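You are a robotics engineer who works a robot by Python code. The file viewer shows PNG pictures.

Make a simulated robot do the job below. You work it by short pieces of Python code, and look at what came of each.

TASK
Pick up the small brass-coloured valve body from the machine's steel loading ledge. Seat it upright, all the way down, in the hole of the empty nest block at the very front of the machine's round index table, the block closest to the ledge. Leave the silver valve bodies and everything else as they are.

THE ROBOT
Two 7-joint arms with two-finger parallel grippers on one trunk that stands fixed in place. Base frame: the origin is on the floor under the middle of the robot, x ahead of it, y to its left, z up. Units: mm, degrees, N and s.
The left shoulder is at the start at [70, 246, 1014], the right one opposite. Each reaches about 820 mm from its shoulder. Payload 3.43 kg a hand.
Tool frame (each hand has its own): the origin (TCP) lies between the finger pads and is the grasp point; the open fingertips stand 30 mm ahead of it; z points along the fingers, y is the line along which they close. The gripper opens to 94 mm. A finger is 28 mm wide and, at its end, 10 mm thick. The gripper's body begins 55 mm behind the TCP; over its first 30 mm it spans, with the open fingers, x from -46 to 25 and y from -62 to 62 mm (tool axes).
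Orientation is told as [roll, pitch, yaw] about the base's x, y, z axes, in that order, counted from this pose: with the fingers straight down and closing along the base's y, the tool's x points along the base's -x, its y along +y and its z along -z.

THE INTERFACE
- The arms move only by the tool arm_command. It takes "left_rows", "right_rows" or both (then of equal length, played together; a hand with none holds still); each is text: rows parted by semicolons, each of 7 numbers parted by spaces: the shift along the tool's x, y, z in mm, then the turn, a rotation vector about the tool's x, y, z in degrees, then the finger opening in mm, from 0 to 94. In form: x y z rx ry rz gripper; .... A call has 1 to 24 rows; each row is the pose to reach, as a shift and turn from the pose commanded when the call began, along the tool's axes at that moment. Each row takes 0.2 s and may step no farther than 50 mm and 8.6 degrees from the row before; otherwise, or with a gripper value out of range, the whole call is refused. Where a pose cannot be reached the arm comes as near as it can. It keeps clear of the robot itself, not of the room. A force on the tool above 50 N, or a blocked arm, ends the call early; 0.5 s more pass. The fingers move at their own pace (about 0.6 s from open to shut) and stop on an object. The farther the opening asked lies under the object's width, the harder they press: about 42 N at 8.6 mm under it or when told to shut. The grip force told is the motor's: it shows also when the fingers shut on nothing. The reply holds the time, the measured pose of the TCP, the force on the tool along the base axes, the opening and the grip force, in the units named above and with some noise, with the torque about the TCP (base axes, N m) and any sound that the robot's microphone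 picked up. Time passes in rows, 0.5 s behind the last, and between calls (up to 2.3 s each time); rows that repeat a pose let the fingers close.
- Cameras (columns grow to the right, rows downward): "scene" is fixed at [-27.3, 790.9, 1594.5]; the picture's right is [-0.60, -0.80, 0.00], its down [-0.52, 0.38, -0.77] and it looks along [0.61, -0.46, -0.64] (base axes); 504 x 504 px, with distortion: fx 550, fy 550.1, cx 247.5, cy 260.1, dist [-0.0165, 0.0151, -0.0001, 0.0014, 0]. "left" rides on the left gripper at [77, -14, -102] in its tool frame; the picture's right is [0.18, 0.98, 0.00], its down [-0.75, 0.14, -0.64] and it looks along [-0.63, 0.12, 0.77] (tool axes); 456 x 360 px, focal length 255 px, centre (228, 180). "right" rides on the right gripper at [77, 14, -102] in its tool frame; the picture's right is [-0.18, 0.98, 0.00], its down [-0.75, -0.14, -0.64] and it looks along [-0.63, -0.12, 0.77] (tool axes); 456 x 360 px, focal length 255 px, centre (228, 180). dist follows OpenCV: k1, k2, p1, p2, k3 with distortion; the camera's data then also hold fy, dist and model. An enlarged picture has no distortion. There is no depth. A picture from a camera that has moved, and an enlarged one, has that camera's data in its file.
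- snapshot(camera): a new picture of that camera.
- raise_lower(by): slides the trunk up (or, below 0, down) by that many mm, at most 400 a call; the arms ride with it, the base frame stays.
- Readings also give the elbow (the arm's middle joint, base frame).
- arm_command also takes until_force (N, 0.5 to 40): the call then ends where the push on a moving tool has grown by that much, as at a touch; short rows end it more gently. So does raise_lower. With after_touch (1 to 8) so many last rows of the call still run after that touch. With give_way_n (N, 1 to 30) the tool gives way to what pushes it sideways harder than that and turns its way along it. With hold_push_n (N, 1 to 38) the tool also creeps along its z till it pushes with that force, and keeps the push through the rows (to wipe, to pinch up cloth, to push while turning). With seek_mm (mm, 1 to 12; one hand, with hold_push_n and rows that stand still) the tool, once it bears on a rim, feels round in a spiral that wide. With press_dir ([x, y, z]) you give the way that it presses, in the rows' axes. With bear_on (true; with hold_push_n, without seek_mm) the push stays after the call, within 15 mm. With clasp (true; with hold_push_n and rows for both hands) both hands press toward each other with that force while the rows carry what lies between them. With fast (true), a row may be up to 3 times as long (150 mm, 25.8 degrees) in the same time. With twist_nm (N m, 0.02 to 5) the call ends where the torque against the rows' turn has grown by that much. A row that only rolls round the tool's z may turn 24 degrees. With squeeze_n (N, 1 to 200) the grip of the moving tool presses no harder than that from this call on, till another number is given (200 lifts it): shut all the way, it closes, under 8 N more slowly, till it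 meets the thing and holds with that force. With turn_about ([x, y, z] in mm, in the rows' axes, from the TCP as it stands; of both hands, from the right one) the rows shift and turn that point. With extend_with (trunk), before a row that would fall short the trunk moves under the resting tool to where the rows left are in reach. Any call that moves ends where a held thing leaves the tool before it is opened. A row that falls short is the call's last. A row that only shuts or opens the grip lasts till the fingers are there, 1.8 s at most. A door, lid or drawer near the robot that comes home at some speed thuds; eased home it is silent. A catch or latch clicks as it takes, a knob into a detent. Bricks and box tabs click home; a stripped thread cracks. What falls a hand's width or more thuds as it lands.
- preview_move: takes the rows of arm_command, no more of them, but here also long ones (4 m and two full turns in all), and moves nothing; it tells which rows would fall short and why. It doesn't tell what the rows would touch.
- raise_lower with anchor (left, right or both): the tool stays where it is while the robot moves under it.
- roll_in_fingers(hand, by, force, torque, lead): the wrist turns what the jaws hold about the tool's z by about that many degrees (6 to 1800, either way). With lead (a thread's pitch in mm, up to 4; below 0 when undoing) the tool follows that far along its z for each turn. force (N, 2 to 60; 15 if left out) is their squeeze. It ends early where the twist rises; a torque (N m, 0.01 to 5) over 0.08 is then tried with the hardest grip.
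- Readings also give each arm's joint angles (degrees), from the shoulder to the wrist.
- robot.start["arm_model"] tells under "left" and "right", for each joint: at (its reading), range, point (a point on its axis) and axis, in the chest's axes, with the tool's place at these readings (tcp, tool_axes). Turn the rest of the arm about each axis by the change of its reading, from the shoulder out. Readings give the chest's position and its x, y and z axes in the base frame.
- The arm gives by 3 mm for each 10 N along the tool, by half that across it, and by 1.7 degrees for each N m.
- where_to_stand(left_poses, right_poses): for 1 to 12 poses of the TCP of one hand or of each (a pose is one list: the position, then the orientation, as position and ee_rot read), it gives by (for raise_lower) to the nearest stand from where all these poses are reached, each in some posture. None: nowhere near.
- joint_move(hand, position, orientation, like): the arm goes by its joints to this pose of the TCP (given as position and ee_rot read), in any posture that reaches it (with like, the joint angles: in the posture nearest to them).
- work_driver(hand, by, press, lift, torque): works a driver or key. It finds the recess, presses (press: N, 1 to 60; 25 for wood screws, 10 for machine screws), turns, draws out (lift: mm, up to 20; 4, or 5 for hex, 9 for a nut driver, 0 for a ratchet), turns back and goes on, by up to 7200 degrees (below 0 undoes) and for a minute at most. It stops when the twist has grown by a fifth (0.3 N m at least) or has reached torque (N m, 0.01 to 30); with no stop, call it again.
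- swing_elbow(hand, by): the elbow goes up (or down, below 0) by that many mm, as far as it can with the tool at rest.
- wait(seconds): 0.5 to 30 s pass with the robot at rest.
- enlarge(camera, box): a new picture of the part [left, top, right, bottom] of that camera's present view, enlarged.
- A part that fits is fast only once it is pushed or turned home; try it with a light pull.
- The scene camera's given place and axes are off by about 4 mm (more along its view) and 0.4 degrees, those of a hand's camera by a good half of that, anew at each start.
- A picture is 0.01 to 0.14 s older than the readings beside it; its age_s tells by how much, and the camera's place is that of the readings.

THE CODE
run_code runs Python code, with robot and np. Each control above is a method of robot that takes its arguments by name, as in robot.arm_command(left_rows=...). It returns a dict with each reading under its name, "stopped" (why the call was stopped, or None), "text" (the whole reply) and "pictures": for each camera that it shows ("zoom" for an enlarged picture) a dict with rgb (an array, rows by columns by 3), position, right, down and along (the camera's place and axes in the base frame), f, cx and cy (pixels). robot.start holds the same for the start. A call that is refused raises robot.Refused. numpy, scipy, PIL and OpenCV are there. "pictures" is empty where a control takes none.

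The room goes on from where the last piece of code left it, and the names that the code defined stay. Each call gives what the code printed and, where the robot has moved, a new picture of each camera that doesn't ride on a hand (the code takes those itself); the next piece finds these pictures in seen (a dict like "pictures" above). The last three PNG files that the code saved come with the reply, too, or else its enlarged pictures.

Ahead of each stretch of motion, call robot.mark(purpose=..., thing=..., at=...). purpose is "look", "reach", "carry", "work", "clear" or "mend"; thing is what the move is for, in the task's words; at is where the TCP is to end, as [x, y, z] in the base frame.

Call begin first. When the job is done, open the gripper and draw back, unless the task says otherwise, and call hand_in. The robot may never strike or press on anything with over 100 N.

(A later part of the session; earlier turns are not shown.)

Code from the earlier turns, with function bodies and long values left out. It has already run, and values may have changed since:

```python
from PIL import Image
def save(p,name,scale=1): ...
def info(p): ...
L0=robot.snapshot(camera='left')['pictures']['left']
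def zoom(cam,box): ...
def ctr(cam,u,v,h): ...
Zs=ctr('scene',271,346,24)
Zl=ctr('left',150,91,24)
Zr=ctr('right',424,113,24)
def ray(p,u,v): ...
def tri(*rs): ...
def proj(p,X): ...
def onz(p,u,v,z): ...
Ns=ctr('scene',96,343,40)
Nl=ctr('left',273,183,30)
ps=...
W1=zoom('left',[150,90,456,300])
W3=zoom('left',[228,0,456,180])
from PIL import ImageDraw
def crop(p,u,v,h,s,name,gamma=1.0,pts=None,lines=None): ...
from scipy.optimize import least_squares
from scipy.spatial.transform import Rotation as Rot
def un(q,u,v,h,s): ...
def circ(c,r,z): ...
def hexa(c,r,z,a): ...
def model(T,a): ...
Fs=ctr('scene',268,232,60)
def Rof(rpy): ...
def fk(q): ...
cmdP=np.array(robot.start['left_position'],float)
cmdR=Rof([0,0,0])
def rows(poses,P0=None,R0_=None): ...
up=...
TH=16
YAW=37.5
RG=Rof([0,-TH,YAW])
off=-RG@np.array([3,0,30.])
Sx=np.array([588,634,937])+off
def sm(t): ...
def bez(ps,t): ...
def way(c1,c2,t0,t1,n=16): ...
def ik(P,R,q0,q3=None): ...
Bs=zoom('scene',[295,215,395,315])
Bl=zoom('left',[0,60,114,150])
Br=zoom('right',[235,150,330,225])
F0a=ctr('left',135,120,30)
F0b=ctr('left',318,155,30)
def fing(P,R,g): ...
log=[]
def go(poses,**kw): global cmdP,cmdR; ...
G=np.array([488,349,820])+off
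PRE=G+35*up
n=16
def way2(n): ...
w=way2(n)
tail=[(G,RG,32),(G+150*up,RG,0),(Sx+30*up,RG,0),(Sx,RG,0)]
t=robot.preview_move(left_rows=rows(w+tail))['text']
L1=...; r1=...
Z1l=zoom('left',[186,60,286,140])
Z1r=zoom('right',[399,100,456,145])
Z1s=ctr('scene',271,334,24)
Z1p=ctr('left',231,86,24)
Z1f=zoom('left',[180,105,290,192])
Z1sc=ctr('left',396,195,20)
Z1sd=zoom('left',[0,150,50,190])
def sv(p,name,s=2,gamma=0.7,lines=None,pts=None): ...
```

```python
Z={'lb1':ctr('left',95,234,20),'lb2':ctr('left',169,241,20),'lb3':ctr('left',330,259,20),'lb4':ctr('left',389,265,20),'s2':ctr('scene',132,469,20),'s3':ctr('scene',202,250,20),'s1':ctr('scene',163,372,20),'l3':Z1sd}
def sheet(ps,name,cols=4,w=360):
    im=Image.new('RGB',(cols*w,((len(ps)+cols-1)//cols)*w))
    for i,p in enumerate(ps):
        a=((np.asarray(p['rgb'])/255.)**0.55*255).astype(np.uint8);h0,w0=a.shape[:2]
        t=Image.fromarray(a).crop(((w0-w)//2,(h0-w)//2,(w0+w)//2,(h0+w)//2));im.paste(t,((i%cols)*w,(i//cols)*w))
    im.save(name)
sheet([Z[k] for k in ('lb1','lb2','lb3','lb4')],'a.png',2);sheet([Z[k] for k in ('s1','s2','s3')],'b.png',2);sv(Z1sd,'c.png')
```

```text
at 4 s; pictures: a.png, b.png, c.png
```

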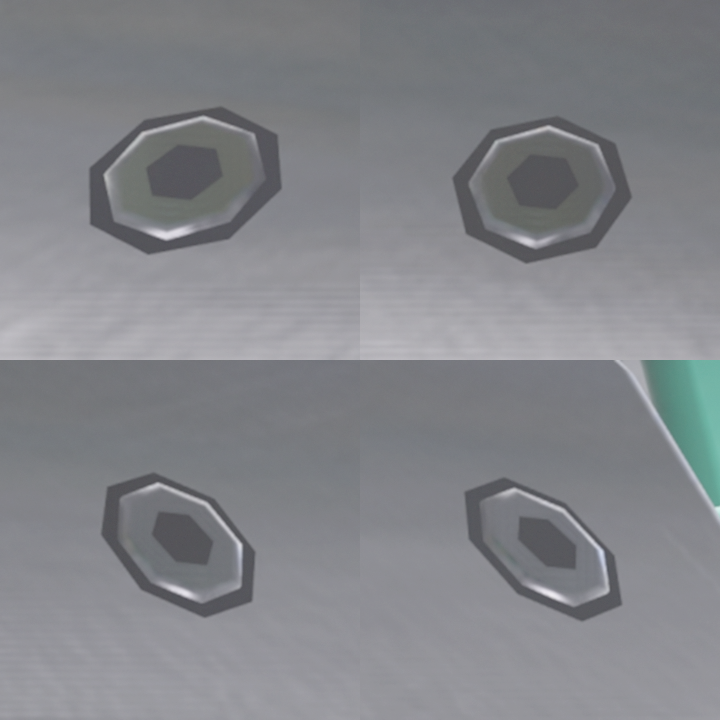

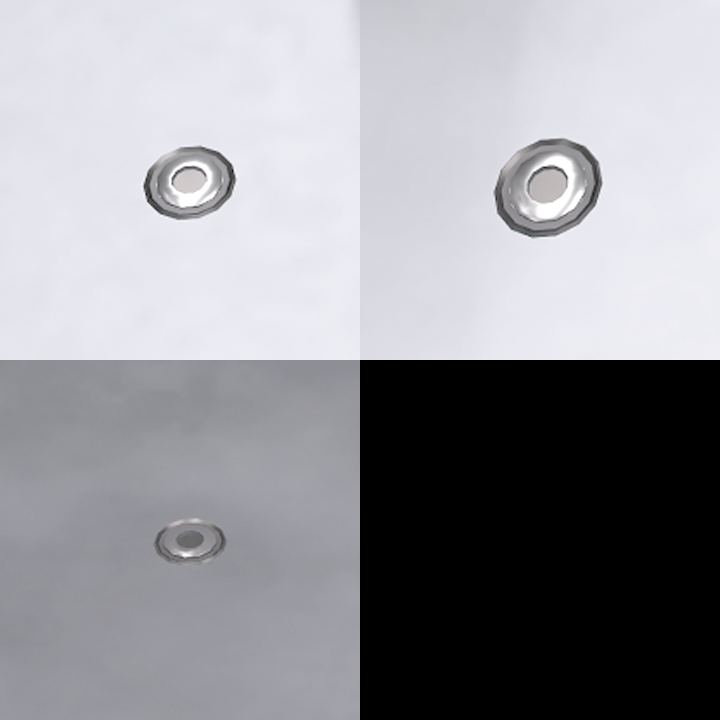

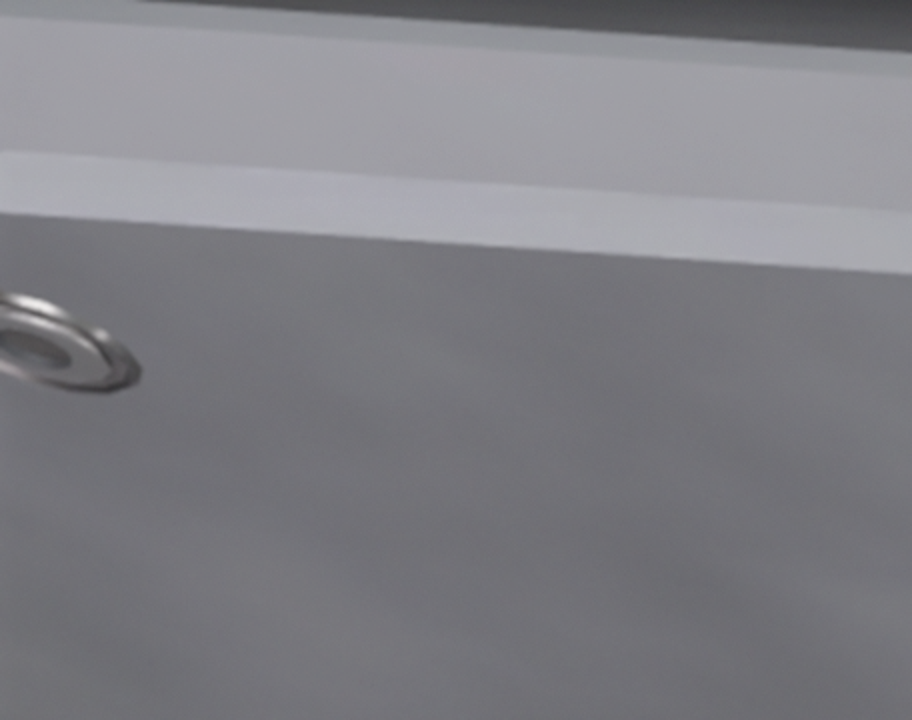

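```python
reads={0:robot.start,1:r1}
def tp(k): return np.array(reads[k]['left_position'],float),Rof(reads[k]['left_ee_rot'])
for k,L in ((0,L0),(1,L1)):
    P,R=tp(k);print(R.T@(L['position']-P),(R.T@L['along']).round(4).tolist(),(R.T@L['right']).round(4).tolist())
obs=[]
def O(name,cam,k,p,uv,s=1.0,sc=2): obs.append((name,cam,k,p,np.array(uv,float)/sc,s))
O('top','S',0,Zs,un((460,200),258,256,90,5),1,1);O('top','L',0,Zl,un((356,610),228,180,56,8),.7,1);O('top','R',0,Zr,un((670,609),228,180,75,6),.7,1);O('top','L',1,Z1p,(444,559),1)
# hex corners (lower chamfer edge): 217.5 deg, 157.5, 97.5
O('h217','S',0,Zs,un((698,398),258,256,90,5),1,1);O('h217','L',0,Zl,un((240,308),228,180,56,8),1,1);O('h217','R',0,Zr,un((470,385),228,180,75,6),1.5,1);O('h217','L',1,Z1p,(490,277),1.5)
O('h157','S',0,Zs,un((524,528),258,256,90,5),1,1);O('h157','L',0,Zl,un((508,316),228,180,56,8),1,1);O('h157','R',0,Zr,un((712,328),228,180,75,6),1.5,1);O('h157','L',1,Z1p,(641,397),1.5)
for k,(s,l) in ps.items():
    if k[0]!='c': O('n'+k,'S',0,Ns,s,.7);O('n'+k,'L',0,Nl,l,.7)
O('f1','S',1,Z['s1'],(189+72,180+72),1.5,1);O('f1','L',0,W1,(220,183),.7)
O('f2','S',1,Z['s2'],(188+72,186+72),1.5,1);O('f2','L',0,W3,(266,370),.7);O('f2','L',1,Z1sc,(462,374),1.5)
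O('f3','S',1,Z['s3'],(190+72,179+72),1.5,1);O('f3','L',1,Z1sd,(30,349),2)
O('gr','S',0,Bs,(378,570));O('gr','L',0,Bl,(362,363))
O('bl','S',0,Bs,(383,409));O('bl','L',0,Bl,(249,471));O('bl','R',0,Br,(739,292))
O('ye','S',0,Bs,(388,259));O('ye','L',0,Bl,(143,572));O('ye','R',0,Br,(566,440))
O('b1','S',0,Bs,(243,697));O('b1','L',0,Bl,(543,359))
O('b2','S',0,Bs,(574,729));O('b2','L',0,Bl,(292,140))
O('b3','S',0,Bs,(570,54));O('b3','R',0,Br,(137,580))
# tool-fixed bolts
O('T1','L',1,Z['lb1'],(185+48,172),2,1);O('T2','L',1,Z['lb2'],(183+48,182),2,1);O('T3','L',1,Z['lb3'],(183+48,178),2,1);O('T4','L',1,Z['lb4'],(187+48,183),2,1)
O('T1','S',0,Fs,(913,42));O('T2','S',0,Fs,(804,90));O('T3','S',0,Fs,(519,211));O('T4','S',0,Fs,(397,263));O('T1','R',1,Z1r,(843,678),1.5)
# finger corners F(sx)(sy)
def cr2(q): return un(q,228,180,180,2)
O('F+-','L',0,F0a,cr2((544,189)),2,1);O('F++','L',0,F0b,cr2((324,104)),2,1);O('F-+','L',0,F0b,cr2((126,540)),3,1);O('F--','L',0,F0a,cr2((550,686)),5,1)
O('F+-','L',1,Z1f,(221,87),1.5);O('F++','L',1,Z1f,(698,167),1.5);O('F-+','L',1,Z1f,(602,485),3)
O('F+-','S',0,Fs,(849,585),1.5);O('F--','S',0,Fs,(716,491),1.5);O('F++','S',0,Fs,(283,866),1.5);O('F+-','R',1,Z1r,(473,420),1.5)
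def Cm(p): return np.c_[p['right'],p['down'],p['along']]
def fix(p,d,k=None,dp=None):
    C=Cm(p);pos=p['position']+C@d[:3];C=C@Rot.from_rotvec(d[3:],degrees=True).as_matrix()
    if dp is not None:
        P,_=tp(k);Q=Rot.from_rotvec(dp[3:],degrees=True).as_matrix();pos=P+dp[:3]+Q@(pos-P);C=Q@C
    q=dict(p);q.update(position=pos,right=C[:,0],down=C[:,1],along=C[:,2]);return q
def BA(sp=0.4,sr=0.08,verbose=True):
    names=sorted({o[0] for o in obs if o[0][0]!='F'});ks=sorted(reads)
    x0=[np.zeros(18+6*len(ks)),[13.8,0.2,30]]
    for n in names:
        rs=[]
        for o in obs:
            if o[0]==n:
                a,d=ray(o[3],*o[4])
                if n[0]=='T': P,R=tp(o[2]);a,d=R.T@(a-P),R.T@d
                rs.append((a,d))
        x0.append(tri(*rs)[0])
    x0=np.concatenate(x0)
    def unp(x):
        D={'S':x[:6],'L':x[6:12],'R':x[12:18]};dp={k:x[18+6*i:24+6*i] for i,k in enumerate(ks)};j=18+6*len(ks)
        return D,dp,x[j:j+3],{n:x[j+3+3*i:j+6+3*i] for i,n in enumerate(names)}
    def f(x):
        D,dp,F,X=unp(x);e=[]
        for n,cam,k,p,uv,s in obs:
            if n[0] in 'TF':
                P,R=tp(k);Q=Rot.from_rotvec(dp[k][3:],degrees=True).as_matrix()
                t=X[n] if n[0]=='T' else np.array([F[0]*(1 if n[1]=='+' else -1),(reads[k]['left_finger_gap']/2+F[1])*(1 if n[2]=='+' else -1),F[2]])
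                w=P+dp[k][:3]+Q@R@t
            else: w=X[n]
            q=fix(p,D[cam],k,dp[k] if cam=='L' else None)
            e+=list((proj(q,w)-uv)/s)
        e+=list(D['S']/[3,3,5,.3,.3,.3])+list(D['L']/[2,2,3,.2,.2,.2])+list(D['R']/[2,2,3,.2,.2,.2])
        for k in ks: e+=list(dp[k]/[sp,sp,sp,sr,sr,sr])
        e+=list((F-[13.8,0.2,29.9])/[.5,.5,.3])
        e+=[(X['n'+c][2]-X['nA'][2])/.1 for c in 'BCD']+[(X['f1'][2]-X['f2'][2])/.2,(X['f3'][2]-X['f2'][2])/.2]
        e+=[(X['T%d'%i][j]-X['T1'][j])/.1 for i in (2,3,4) for j in (0,2)]
        return np.array(e)
    s=least_squares(f,x0);D,dp,F,X=unp(s.x);sd=unp(np.sqrt(np.diag(np.linalg.inv(s.jac.T@s.jac))))
    if verbose:
        print('chi2',2*s.cost,len(s.fun)-len(x0));print(D,dp,F)
        for n in names: print(n,X[n],sd[3][n])
        print([(o[0],o[1],o[2],s.fun[2*i:2*i+2].round(1).tolist()) for i,o in enumerate(obs) if np.abs(s.fun[2*i:2*i+2]).max()>2])
    return D,dp,F,X
D,dp,F,X=BA()
P,R=tp(1);print('top rel. to hand reading',X['top']-dp[1][:3])
def model(T,a=37.5,k=1.): return [circ(T,5.35*k,T[2]),hexa(T,8.75*k,T[2]-7.5*k,a),hexa(T,8.75*k,T[2]-11.8*k,a),circ(T,8.75*k,T[2]-11.8*k),circ(T,8.75*k,T[2]-23.3*k)]
sv(fix(Z1p,D['L'],1,dp[1]),'a.png',lines=model(X['top']))
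sv(fix(Z1s,D['S']),'b.png',lines=model(X['top'])+fing(P+dp[1][:3],R,31.6)+fing(P+dp[1][:3],R,51.6))
```

```text
[  78.14  -13.62 -102.9 ] [-0.6291, 0.1192, 0.7681] [0.185, 0.9828, -0.001]
[  75.19  -13.96 -102.19] [-0.6315, 0.1184, 0.7662] [0.1851, 0.9827, 0.0009]
chi2 2105.060945406092 74
{'S': array([-4.17, -1.91,  2.76, -0.23,  0.51,  0.76]), 'L': array([-0.63, -1.53, -2.02, -0.12, -0.6 ,  0.3 ]), 'R': array([-23.96,  21.6 ,  29.53,   2.43,   3.12,  -0.32])} {0: array([ 0.06,  0.63, -0.62,  0.27, -0.36, -0.14]), 1: array([-0.94,  0.45,  0.45, -0.48,  0.07, -0.43])} [13.42  1.16 29.89]
T1 [ 25.65 -36.85 -65.89] [0.3  0.2  0.44]
T2 [ 25.73 -20.22 -65.9 ] [0.31 0.18 0.45]
T3 [ 25.51  20.59 -65.72] [0.3  0.22 0.44]
T4 [ 25.36  37.38 -65.61] [0.3  0.26 0.44]
b1 [524.48 198.26 857.74] [2.06 2.12 3.01]
b2 [478.2  153.85 858.04] [1.82 2.3  3.  ]
b3 [625.99   4.1  865.27] [1.64 1.44 1.68]
bl [559.83 127.86 872.34] [0.97 0.79 1.1 ]
f1 [598.59 520.47 759.43] [0.76 0.75 0.84]
f2 [458.51 663.06 759.41] [0.68 0.82 0.82]
f3 [858.65 255.71 759.62] [1.36 0.95 0.84]
gr [525.87 162.17 870.36] [2.37 2.64 3.43]
h157 [480.38 351.46 817.46] [0.53 0.44 0.7 ]
h217 [481.44 342.68 817.34] [0.54 0.44 0.71]
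nA [626.52 634.14 934.23] [0.97 0.72 0.88]
nB [590.17 598.8  934.22] [0.86 0.63 0.88]
nC [559.48 629.89 934.22] [0.8  0.66 0.88]
nD [595.91 665.35 934.23] [0.91 0.75 0.88]
nH [589.59 628.97 934.14] [0.93 0.68 0.97]
top [488.67 347.98 824.79] [0.53 0.43 0.68]
ye [592.47  94.15 874.12] [1.16 0.95 1.23]
[('top', 'R', 0, [4.2, -2.7]), ('top', 'L', 1, [-3.2, -1.6]), ('f2', 'L', 0, [-2.3, 1.2]), ('f2', 'L', 1, [0.2, 2.3]), ('f3', 'S', 1, [-0.2, -3.7]), ('f3', 'L', 1, [2.9, -4.2]), ('b3', 'S', 0, [1.6, 3.9]), ('b3', 'R', 0, [0.2, 4.1]), ('T1', 'L', 1, [3.6, 1.1]), ('T1', 'S', 0, [-5.5, 1.2]), ('T2', 'S', 0, [-2.9, -0.0]), ('T3', 'S', 0, [4.4, -1.8]), ('T4', 'S', 0, [6.8, -2.5]), ('T1', 'R', 1, [-16.7, 11.4]), ('F+-', 'L', 0, [-6.9, 7.8]), ('F++', 'L', 0, [-4.7, 5.2]), ('F--', 'L', 0, [-2.1, 1.9]), ('F+-', 'L', 1, [-2.2, -8.0]), ('F++', 'L', 1, [1.8, -7.5]), ('F-+', 'L', 1, [1.4, -4.8]), ('F+-', 'S', 0, [-2.7, 0.4]), ('F++', 'S', 0, [-4.1, 2.6]), ('F+-', 'R', 1, [7.2, -8.5])]
top rel. to hand reading [489.61 347.53 824.34]
at 4 s; pictures: a.png, b.png
```

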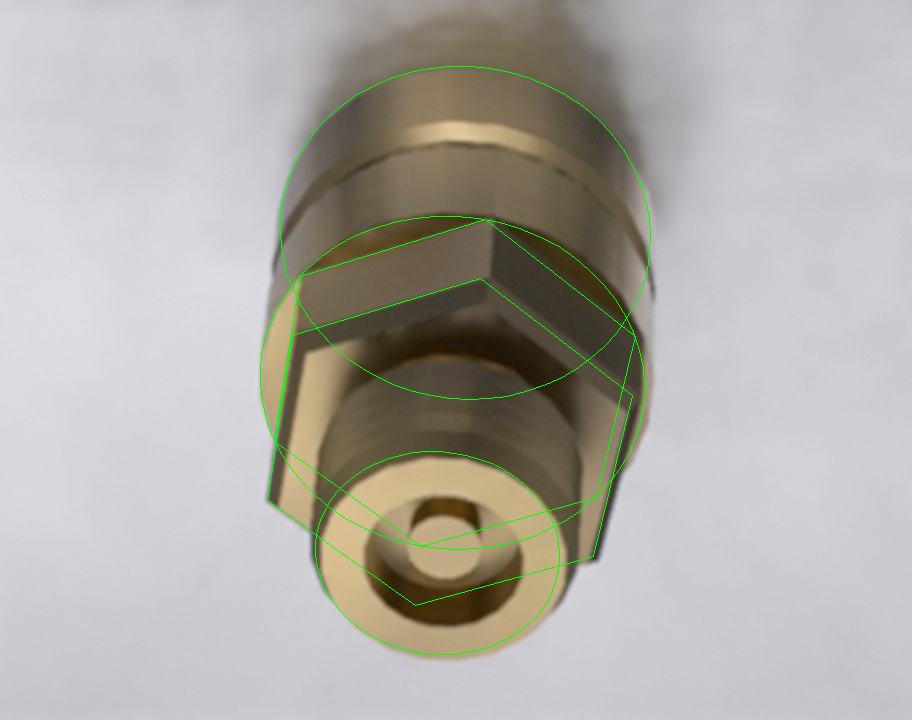

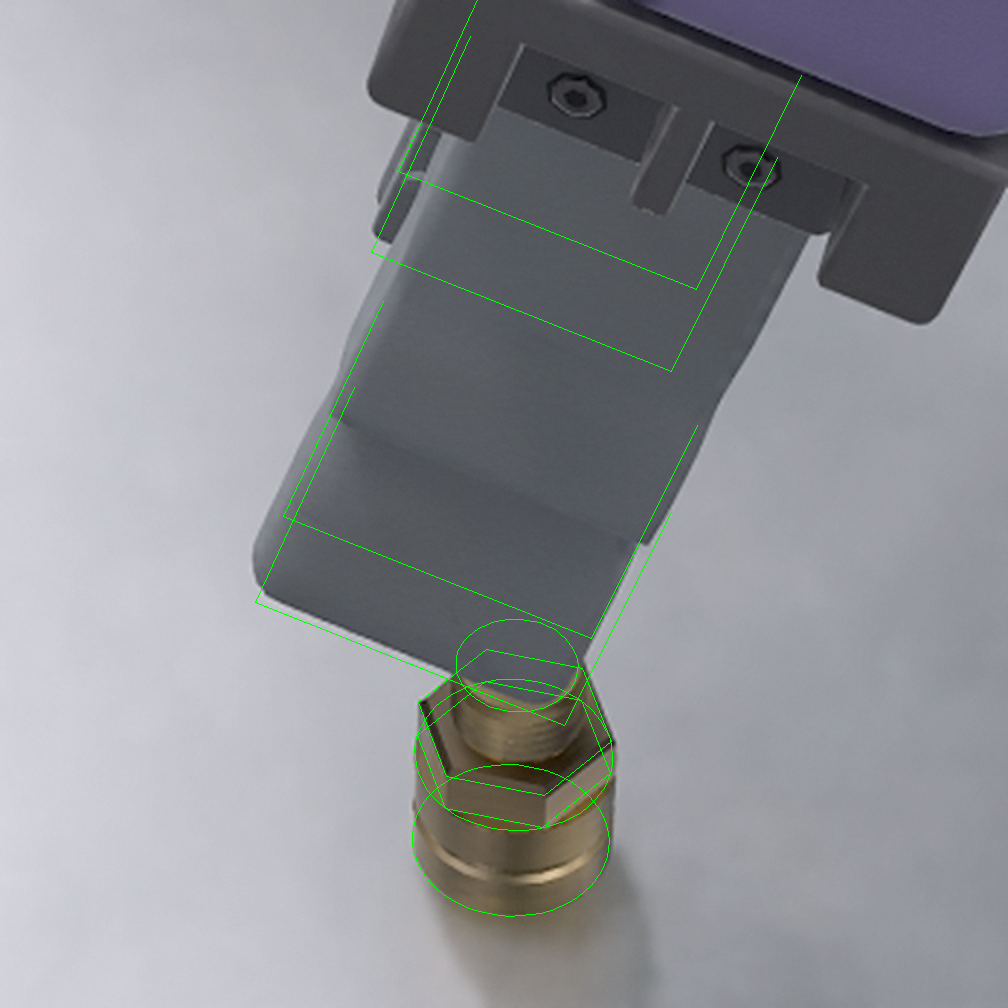

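```python
obs=[('T2',)+o[1:] if (o[0]=='T1' and o[1]=='R') else o for o in obs]
Cn=tp(1)[1].T@Cm(L1);u_,_,v_=np.linalg.svd(Cn);Cn=u_@v_;Pn=np.array([77,-14,-102.])
def truep(k,dp):
    P,R=tp(k);return P+dp[:3],Rot.from_rotvec(dp[3:],degrees=True).as_matrix()@R
def fix(p,d,k=None,dp=None):
    if dp is None: C=Cm(p);pos=p['position']
    else:
        P,R=truep(k,dp);C=R@Cn;pos=P+R@Pn
    pos=pos+C@d[:3];C=C@Rot.from_rotvec(d[3:],degrees=True).as_matrix()
    q=dict(p);q.update(position=pos,right=C[:,0],down=C[:,1],along=C[:,2]);return q
D,dp,F,X=BA(1.0,0.15)
print('top rel. to hand reading',X['top']-dp[1][:3])
for k,L in ((0,L0),(1,L1)):
    q=fix(L,D['L'],k,dp[k]);print(k,Cm(L).T@(q['position']-L['position']),Rot.from_matrix(Cm(L).T@Cm(q)).as_rotvec(degrees=True))
P,R=truep(1,dp[1])
sv(fix(Z1p,D['L'],1,dp[1]),'a.png',lines=model(X['top']))
sv(fix(Z1s,D['S']),'b.png',lines=model(X['top'])+fing(P,R,31.6)+fing(P,R,51.6))
```

```text
chi2 24.61431924261931 74
{'S': array([-1.54, -0.82,  0.07, -0.21,  0.29,  0.19]), 'L': array([-2.18, -1.17, -2.72, -0.02, -0.09,  0.19]), 'R': array([-1.85,  1.39,  0.35, -0.02, -0.06, -0.2 ])} {0: array([-0.49, -0.29, -0.47,  0.07, -0.  ,  0.  ]), 1: array([ 0.14,  0.69,  0.2 ,  0.01, -0.01, -0.05])} [13.72  0.83 29.94]
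T1 [ 24.48 -39.22 -64.17] [0.34 0.22 0.46]
T2 [ 24.49 -21.48 -64.18] [0.34 0.2  0.46]
T3 [ 24.49  21.66 -64.14] [0.34 0.25 0.46]
T4 [ 24.5   39.35 -64.16] [0.34 0.29 0.46]
b1 [523.9  200.23 860.03] [2.2  2.19 3.04]
b2 [478.43 155.3  860.28] [2.   2.38 3.04]
b3 [636.06  -2.17 860.78] [2.17 1.76 1.99]
bl [560.25 129.82 873.62] [1.4  1.09 1.37]
f1 [594.36 522.56 760.66] [1.28 1.06 1.34]
f2 [453.16 663.8  760.66] [1.1  1.18 1.32]
f3 [855.77 261.1  760.67] [2.08 1.35 1.34]
gr [524.88 165.24 873.89] [2.49 2.67 3.41]
h157 [480.08 351.07 816.43] [0.97 0.81 1.1 ]
h217 [481.21 342.26 816.35] [0.98 0.81 1.11]
nA [625.81 636.13 930.53] [1.3  1.1  1.18]
nB [589.8  600.24 930.53] [1.17 1.01 1.18]
nC [558.67 631.24 930.53] [1.12 1.04 1.18]
nD [594.77 667.24 930.53] [1.24 1.13 1.18]
nH [588.85 630.59 930.46] [1.24 1.06 1.24]
top [488.27 347.66 824.03] [0.98 0.8  1.08]
ye [595.5   94.54 873.71] [1.61 1.24 1.5 ]
[]
top rel. to hand reading [488.13 346.97 823.83]
0 [-3.08 -1.68 -1.35] [-0.2  -0.11  0.16]
1 [-1.43 -2.14 -3.35] [-0.03 -0.13  0.22]
at 4 s; pictures: a.png, b.png
```

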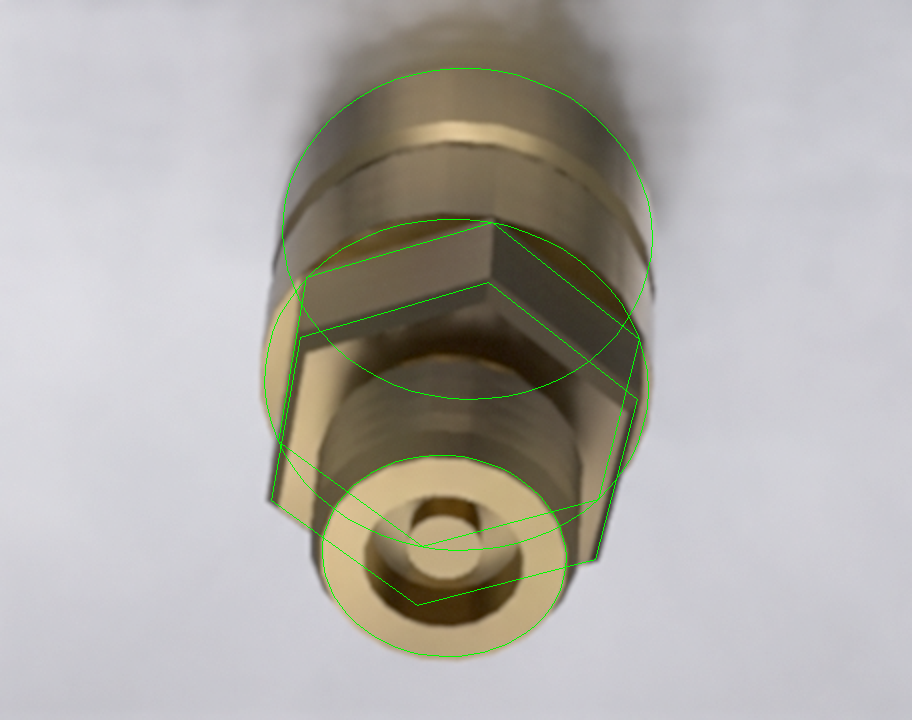

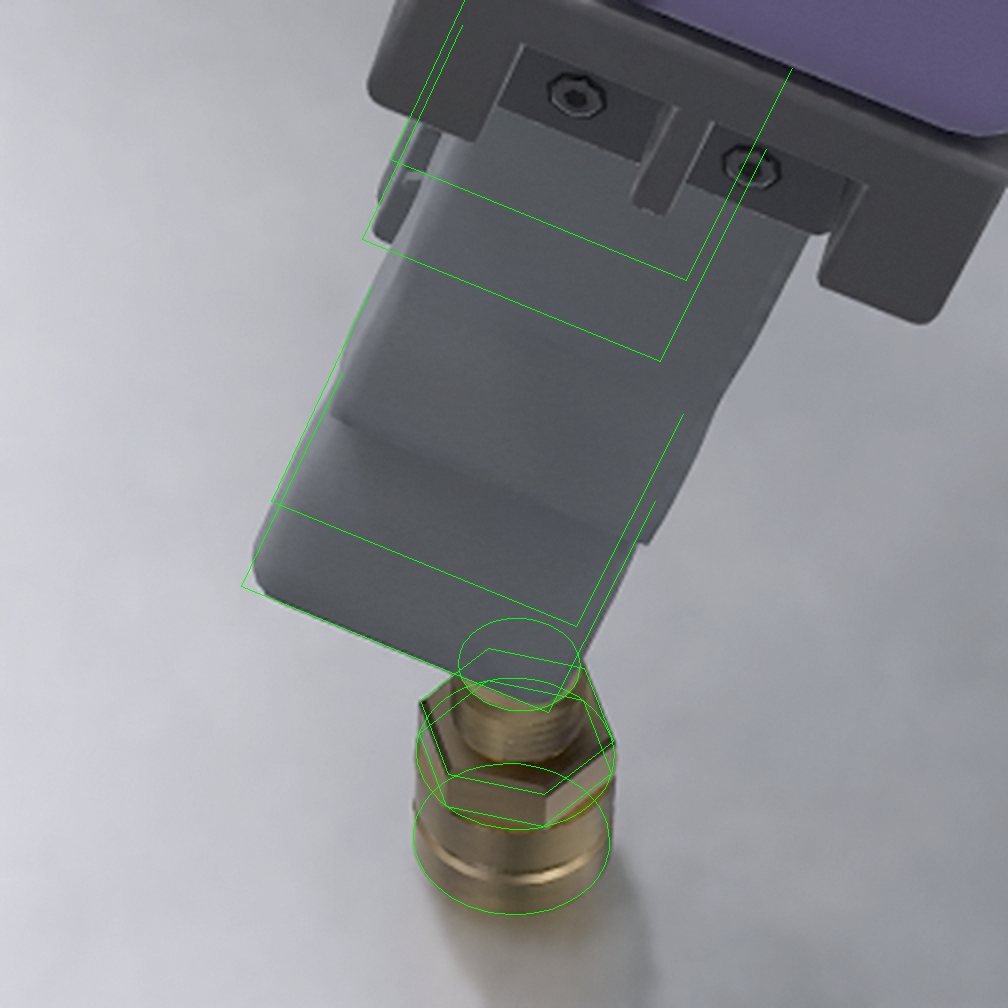

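```python
cmdP=tp(1)[0].copy();cmdR=RG
TOP=X['top']-dp[1][:3]
G=TOP-5.1*up+off;print(G)
robot.mark(purpose='reach',thing='brass-coloured valve body',at=G.round(1).tolist())
n=5
r2=go([(cmdP+(G-cmdP)*sm(i/n),RG,32-10*i/n) for i in range(1,n+1)]);reads[2]=r2
Z2=zoom('left',[180,95,290,182]);Z2r=zoom('right',[399,90,456,135])
P,R=truep(2,dp[1])
sv(fix(Z2,D['L'],2,dp[1]),'a.png',lines=model(X['top'],k=1.015)+fing(P,R,r2['left_finger_gap']))
sv(fix(Z2r,D['R']),'b.png',lines=model(X['top'],k=1.015)+fing(P,R,r2['left_finger_gap']))
print(R.T@(X['top']-5.1*up-P))
```

```text
[483.85 343.69 848.39]
time: 5.5
left_position: [483.5, 343.6, 848.7]
left_ee_rot: [-0.1, -16.0, 37.5]
left_force: [-0.2, -1.1, 0.0]
left_ft_torque: [0.06, -0.01, 0.0]
left_finger_gap: 21.9
left_grip_force: 0.1
left_joint angles: [153.2, -13.4, -18.2, 117.0, 34.8, -32.7, 15.2]
left_elbow: [223.2, 188.8, 1252.8]
right_position: [294.1, 13.9, 1152.1]
right_ee_rot: [0.0, 0.0, 0.0]
right_force: [0.4, 0.1, -0.6]
right_ft_torque: [0.02, 0.0, 0.0]
right_finger_gap: 94.3
right_grip_force: 0.0
right_joint angles: [145.3, 17.0, 90.6, 92.7, 99.0, 127.8, -143.4]
right_elbow: [229.3, -301.7, 1249.6]
left joints allow a turn about the tool's z of: [280.0, -20.0]
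trunk travel left (down, up): [-594.0, 246.0]
chest position: [0.3, -1.7, 1013.1]
chest axes: [[1.0, 0.0, -0.0002], [0.0, 1.0, -0.0001], [0.0002, 0.0001, 1.0]]
cmd [483.85 343.69 848.39]
[ 2.77 -0.09 30.39]
at 5 s; pictures: scene, a.png, b.png
```

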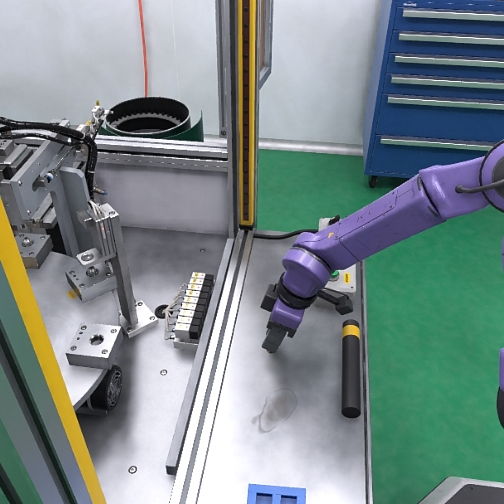

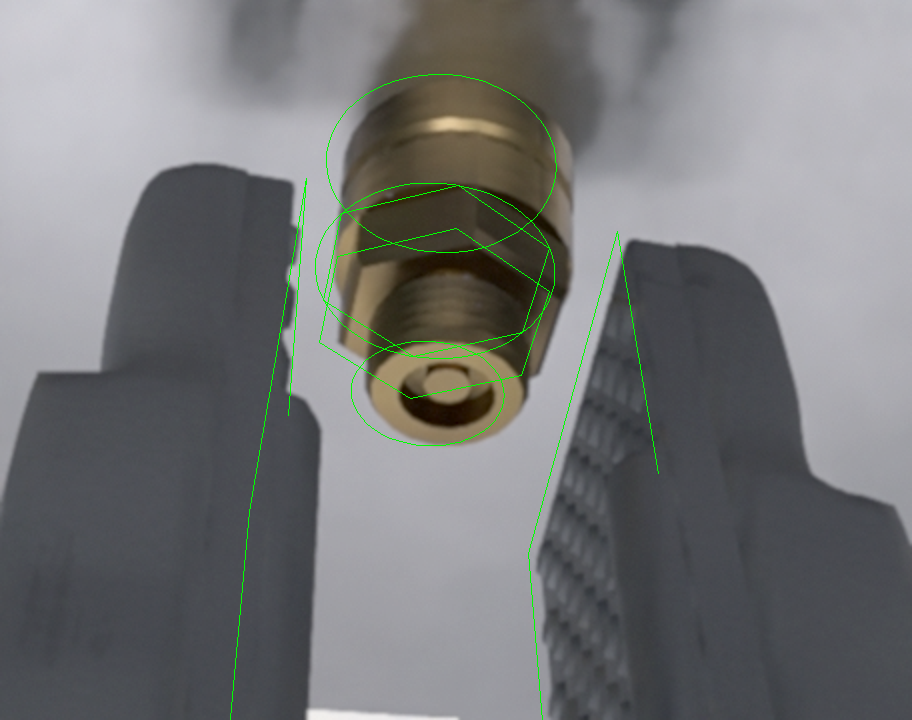

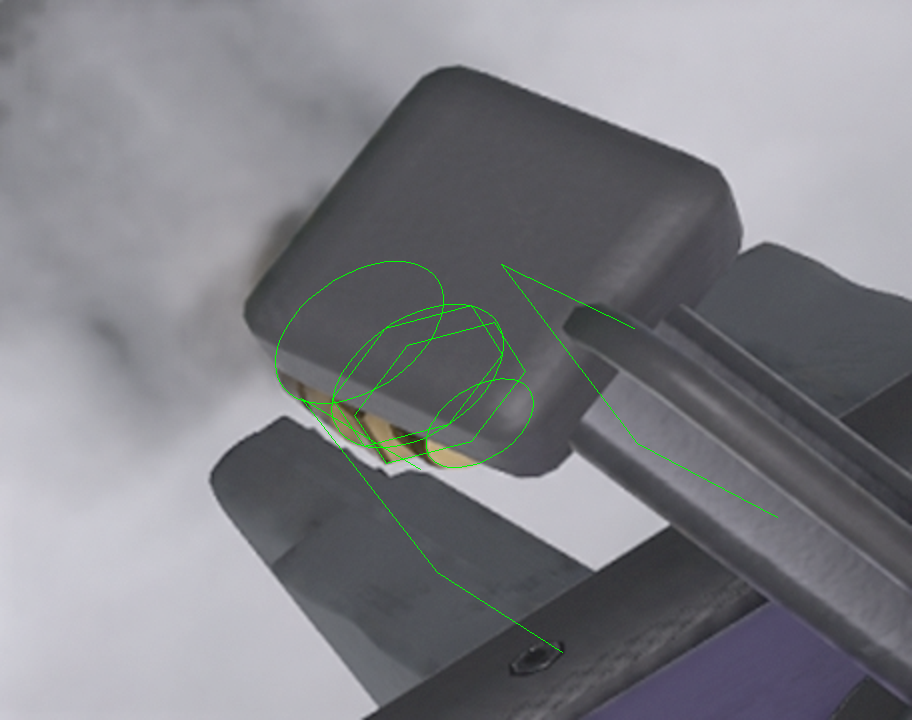

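```python
O('top','L',2,Z2,(447,393),.7);O('h217','L',2,Z2,(476,231),1.2);O('T2','R',2,Z2r,(537,658),1.5);O('F+-','R',2,Z2r,(283,416),1.5)
O('F+-','L',2,Z2,(293,182),1.5);O('F++','L',2,Z2,(628,239),1.5)
D,dp,F,X=BA(1.0,0.15)
P,R=truep(2,dp[2]);print('grip point in tool',R.T@(X['top']-5.1*up-P),'shift needed',X['top']-5.1*up-R@np.array([3,0,30])-P)
Z2s=ctr('scene',273,336,24)
sv(fix(Z2s,D['S']),'b.png',lines=model(X['top'])+fing(P,R,21.9)+fing(P,R,41.9))
L2=Z2
for k,L in ((0,L0),(1,L1),(2,L2)):
    q=fix(L,D['L'],k,dp[k]);print(k,Cm(L).T@(q['position']-L['position']),q['position']-L['position'],Rot.from_matrix(Cm(L).T@Cm(q)).as_rotvec(degrees=True), fk(reads[k]['left_joint angles'])[0]+reads[k]['chest position']-tp(k)[0])
```

```text
chi2 28.015314749869876 86
{'S': array([-1.64, -0.83, -0.4 , -0.24,  0.29,  0.19]), 'L': array([-2.18, -1.14, -2.84, -0.01, -0.09,  0.19]), 'R': array([-1.72,  1.14,  0.51,  0.01, -0.05, -0.21])} {0: array([-0.64, -0.14, -0.6 ,  0.08,  0.01, -0.  ]), 1: array([-0.11,  0.95, -0.2 ,  0.02, -0.01, -0.05]), 2: array([ 0.43, -0.46,  0.58, -0.01, -0.01,  0.  ])} [13.71  0.86 29.94]
T1 [ 24.49 -39.25 -64.23] [0.32 0.21 0.44]
T2 [ 24.5  -21.49 -64.24] [0.32 0.18 0.44]
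T3 [ 24.49  21.69 -64.21] [0.32 0.24 0.44]
T4 [ 24.5   39.39 -64.23] [0.32 0.28 0.44]
b1 [523.53 200.43 859.79] [2.12 2.12 3.  ]
b2 [478.05 155.5  860.04] [1.91 2.31 3.  ]
b3 [635.59  -1.88 860.6 ] [2.06 1.65 1.94]
bl [559.87 130.03 873.38] [1.28 0.95 1.31]
f1 [594.06 522.85 760.3 ] [1.12 1.   1.19]
f2 [452.84 664.15 760.3 ] [0.97 1.13 1.18]
f3 [855.44 261.34 760.3 ] [1.84 1.21 1.19]
gr [524.49 165.46 873.68] [2.41 2.6  3.37]
h157 [479.75 351.27 816.11] [0.8  0.7  0.95]
h217 [480.87 342.47 816.11] [0.81 0.7  0.97]
nA [625.64 636.43 930.21] [1.18 1.05 1.07]
nB [589.62 600.53 930.21] [1.06 0.96 1.07]
nC [558.48 631.54 930.21] [1.02 0.99 1.07]
nD [594.59 667.55 930.21] [1.14 1.08 1.07]
nH [588.67 630.89 930.14] [1.14 1.01 1.14]
top [487.95 347.86 823.65] [0.81 0.7  0.92]
ye [595.1   94.77 873.48] [1.5  1.11 1.46]
[]
grip point in tool [ 2.64  1.37 31.2 ] shift needed [-0.29  1.49 -1.06]
0 [-2.93 -1.8  -1.44] [-1.72 -3.3  -0.06] [-0.18 -0.1   0.17] [-0.76 -1.72 -0.12]
1 [-1.06 -2.44 -3.24] [-1.93 -3.72 -0.13] [-0.03 -0.13  0.22] [-0.17 -0.77 -0.3 ]
2 [-3.4  -2.85 -3.69] [-0.62 -5.74 -0.09] [-0.13 -0.02  0.01] [ 0.74 -1.97  0.32]
at 5 s; pictures: b.png
```

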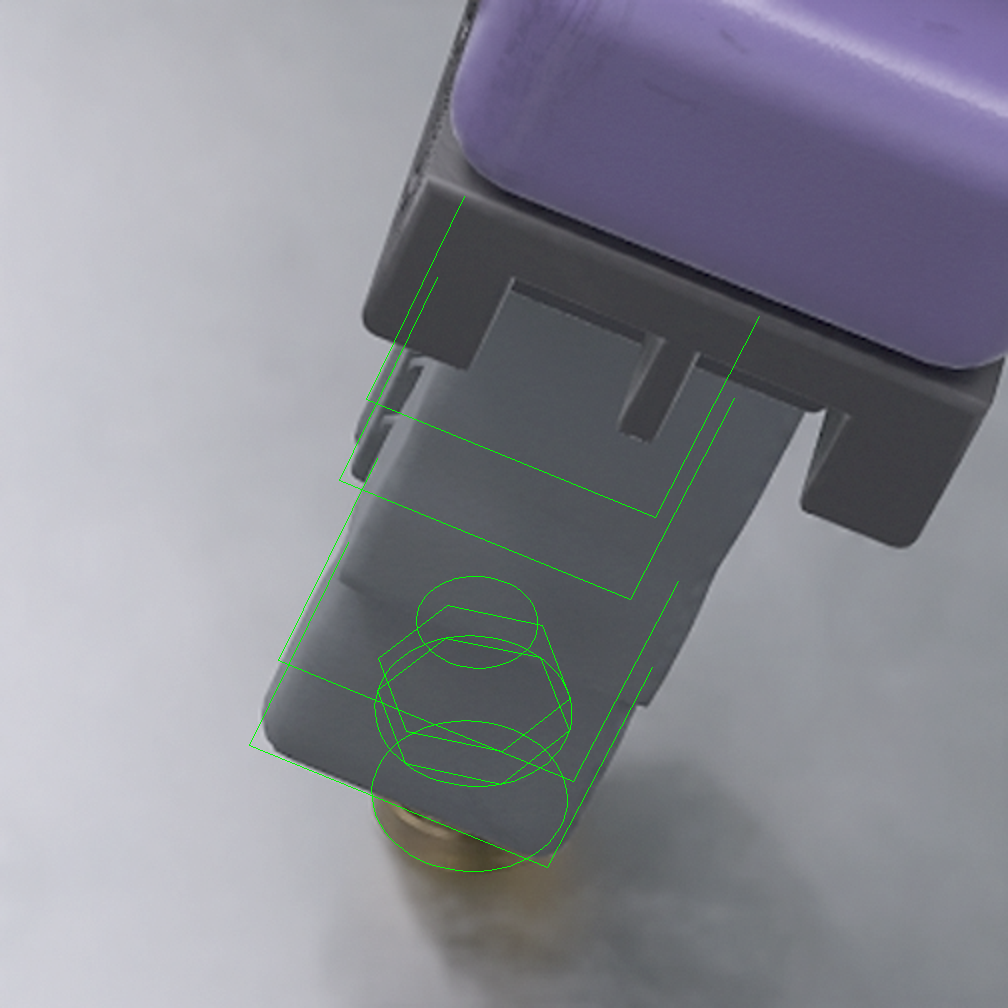

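```python
G2=cmdP+np.array([-0.5,1.2,-0.9])
robot.mark(purpose='reach',thing='brass-coloured valve body',at=G2.round(1).tolist())
r3=go([(G2,RG,18),(G2,RG,0)],squeeze_n=28);reads[3]=r3
Z3=zoom('left',[180,95,290,182]);Z3r=zoom('right',[399,90,456,135]);Z3s=ctr('scene',273,336,24)
P,R=truep(3,dp[2])
sv(fix(Z3,D['L'],3,dp[2]),'a.png',lines=model(X['top'],k=1.015)+fing(P,R,r3['left_finger_gap']))
sv(fix(Z3r,D['R']),'b.png',lines=model(X['top'],k=1.015)+fing(P,R,r3['left_finger_gap']))
sv(fix(Z3s,D['S']),'c.png',lines=model(X['top'],k=1.015)+fing(P,R,r3['left_finger_gap']+20))
```

```text
time: 6.8
left_position: [482.9, 345.1, 847.6]
left_ee_rot: [-0.1, -16.4, 37.4]
left_force: [1.1, -0.3, 2.5]
left_ft_torque: [0.07, -0.04, 0.03]
left_finger_gap: 10.7
left_grip_force: 22.3
left_joint angles: [153.3, -13.2, -18.2, 117.4, 34.6, -31.9, 14.6]
left_elbow: [224.6, 188.6, 1254.0]
right_position: [293.8, 13.8, 1152.1]
right_ee_rot: [0.0, 0.0, 0.0]
right_force: [-0.2, -0.7, 0.1]
right_ft_torque: [0.01, 0.06, 0.02]
right_finger_gap: 94.3
right_grip_force: 0.0
right_joint angles: [145.3, 17.0, 90.6, 92.7, 99.0, 127.8, -143.4]
right_elbow: [229.3, -301.7, 1249.6]
left joints allow a turn about the tool's z of: [280.0, -20.0]
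trunk travel left (down, up): [-594.0, 246.0]
chest position: [-0.0, -1.9, 1013.1]
chest axes: [[1.0, 0.0, 0.0002], [0.0, 1.0, 0.0001], [-0.0002, -0.0001, 1.0]]
cmd [483.35 344.89 847.49]
at 7 s; pictures: scene, a.png, b.png, c.png
```

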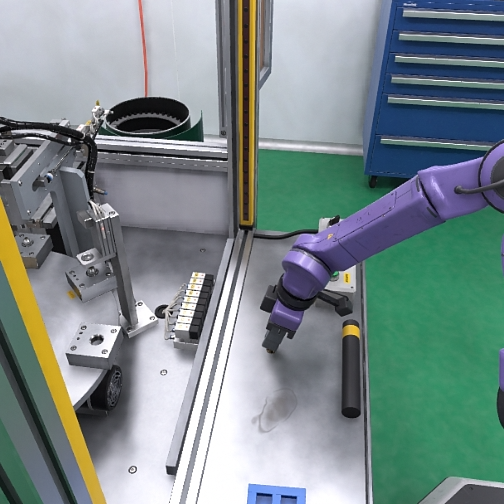

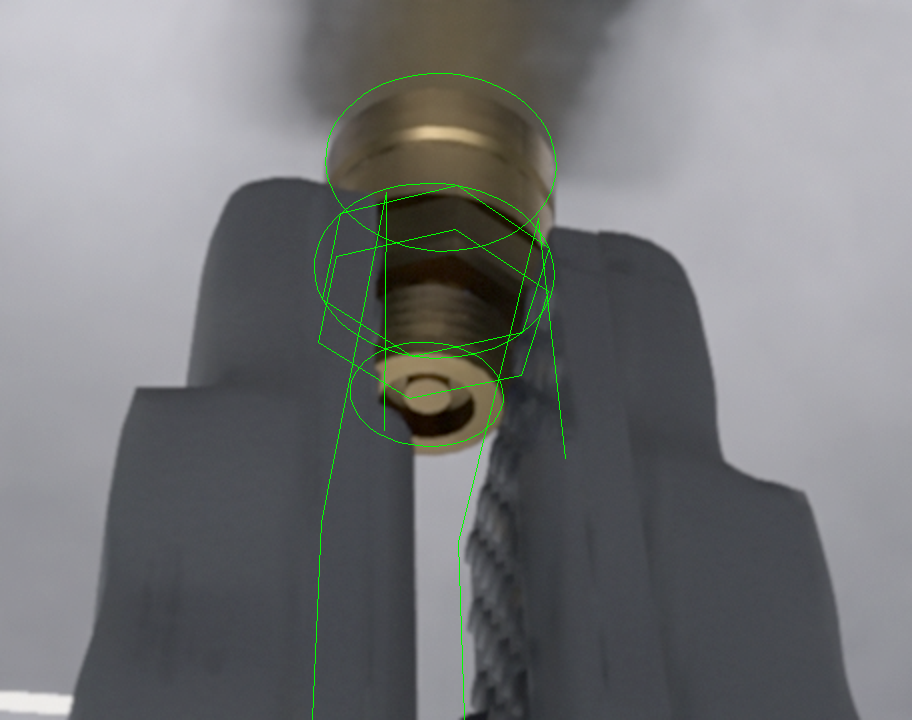

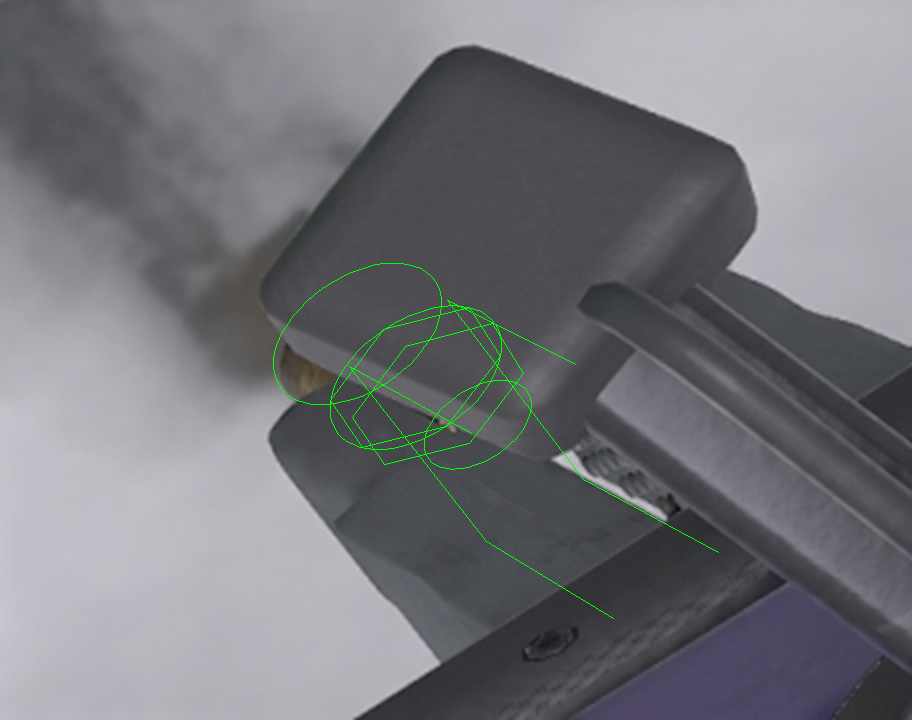

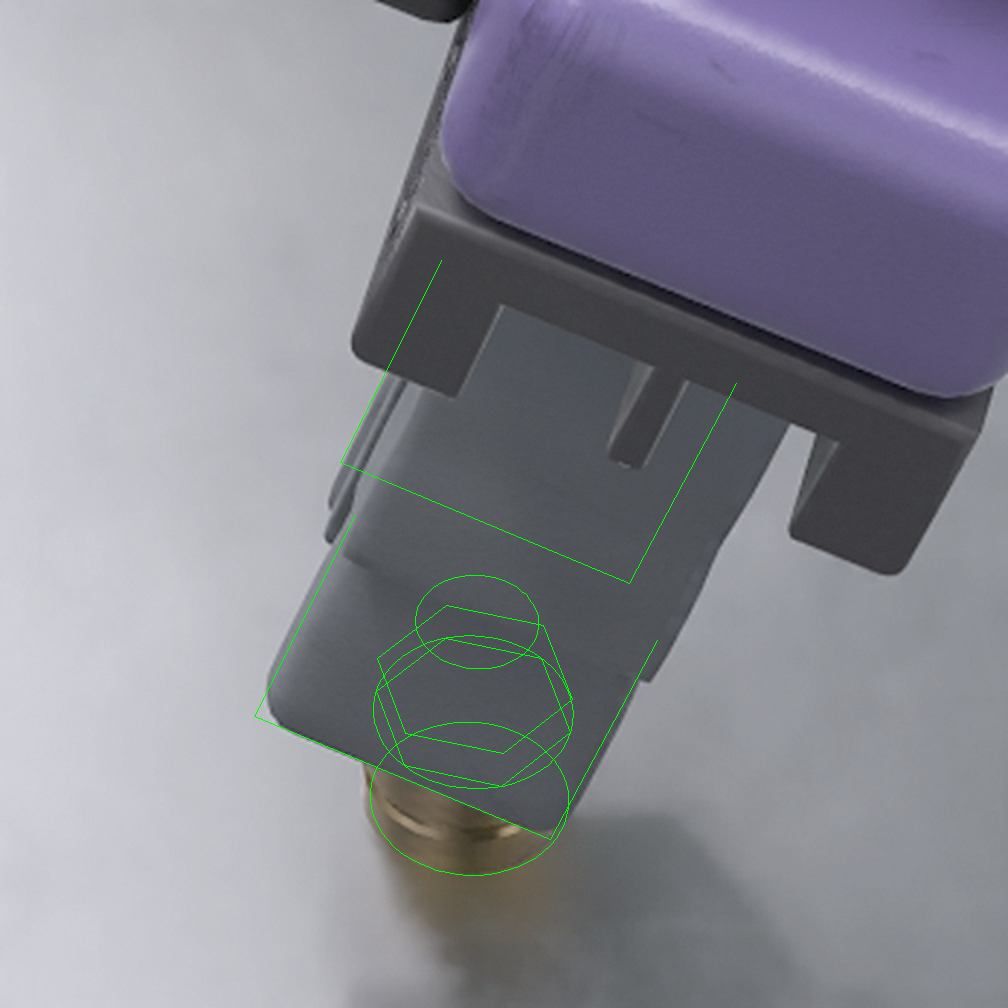

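```python
HOLE=X['nH'].copy()
rel=tp(3)[0]-np.array([488.3,348.6,800.0])   # TCP relative to the part's foot
HOV=HOLE+rel+16*up;print(HOV)
RC=Rof([0,-16.2,YAW])
n=18
w=[(bez([cmdP,cmdP+[0,0,150],HOV+[-28,-70,50],HOV],sm(i/n)),RC,0) for i in range(1,n+1)]
for p,_,_ in w: print((p-rel),np.linalg.norm((p-rel-HOLE)[:2]).round())
t=robot.preview_move(left_rows=rows(w+[(HOV-29*up,RC,0)]))['text'];print(t)
if t.startswith('every'):
    robot.mark(purpose='carry',thing='brass-coloured valve body',at=(HOV-27.5*up).round(1).tolist())
    r4=go(w);reads[4]=r4
    L4=robot.snapshot(camera='left')['pictures']['left'];save(L4,'a.png',2)
    Z4=zoom('left',[160,65,302,177]);sv(Z4,'b.png')
    Z4s=ctr('scene',96,333,32);sv(Z4s,'c.png')
```

```text
[583.27 627.39 993.74]
[488.77 348.44 803.88] 300.0
[489.   349.13 814.96] 299.0
[489.89 351.74 831.52] 296.0
[491.96 357.83 851.74] 290.0
[495.65 368.69 873.74] 278.0
[501.24 385.05 895.77] 261.0
[508.73 406.92 916.25] 238.0
[517.87 433.51 933.96] 210.0
[528.21 463.39 948.01] 178.0
[539.13 494.72 957.93] 145.0
[549.96 525.5  963.65] 112.0
[560.06 553.9  965.49] 82.0
[568.92 578.45 964.11] 56.0
[576.2  598.29 960.45] 35.0
[581.77 613.13 955.66] 19.0
[585.64 623.2  950.94] 8.0
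[587.91 628.98 947.45] 2.0
[588.67 630.89 946.14] 0.0
every row is in reach
time: 10.8
left_position: [584.5, 625.5, 993.4]
left_ee_rot: [0.3, -16.3, 37.4]
left_force: [0.4, -1.3, -0.5]
left_ft_torque: [0.0, -0.01, -0.01]
left_finger_gap: 10.7
left_grip_force: 22.7
left_joint angles: [131.0, 25.7, -31.0, 39.1, 33.0, -84.6, 22.8]
left_elbow: [276.5, 385.4, 1162.6]
right_position: [294.2, 14.1, 1152.1]
right_ee_rot: [0.0, 0.0, 0.0]
right_force: [0.4, 0.4, 1.1]
right_ft_torque: [-0.02, 0.0, 0.02]
right_finger_gap: 94.3
right_grip_force: 0.2
right_joint angles: [145.3, 17.0, 90.6, 92.7, 99.0, 127.8, -143.4]
right_elbow: [229.3, -301.7, 1249.6]
left joints allow a turn about the tool's z of: [210.0, -150.0]
trunk travel left (down, up): [-594.0, 246.0]
chest position: [0.3, -1.5, 1013.1]
chest axes: [[1.0, 0.0, -0.0002], [0.0, 1.0, -0.0003], [0.0002, 0.0003, 1.0]]
cmd [583.27 627.39 993.74]
at 11 s; pictures: scene, a.png, b.png, c.png
```

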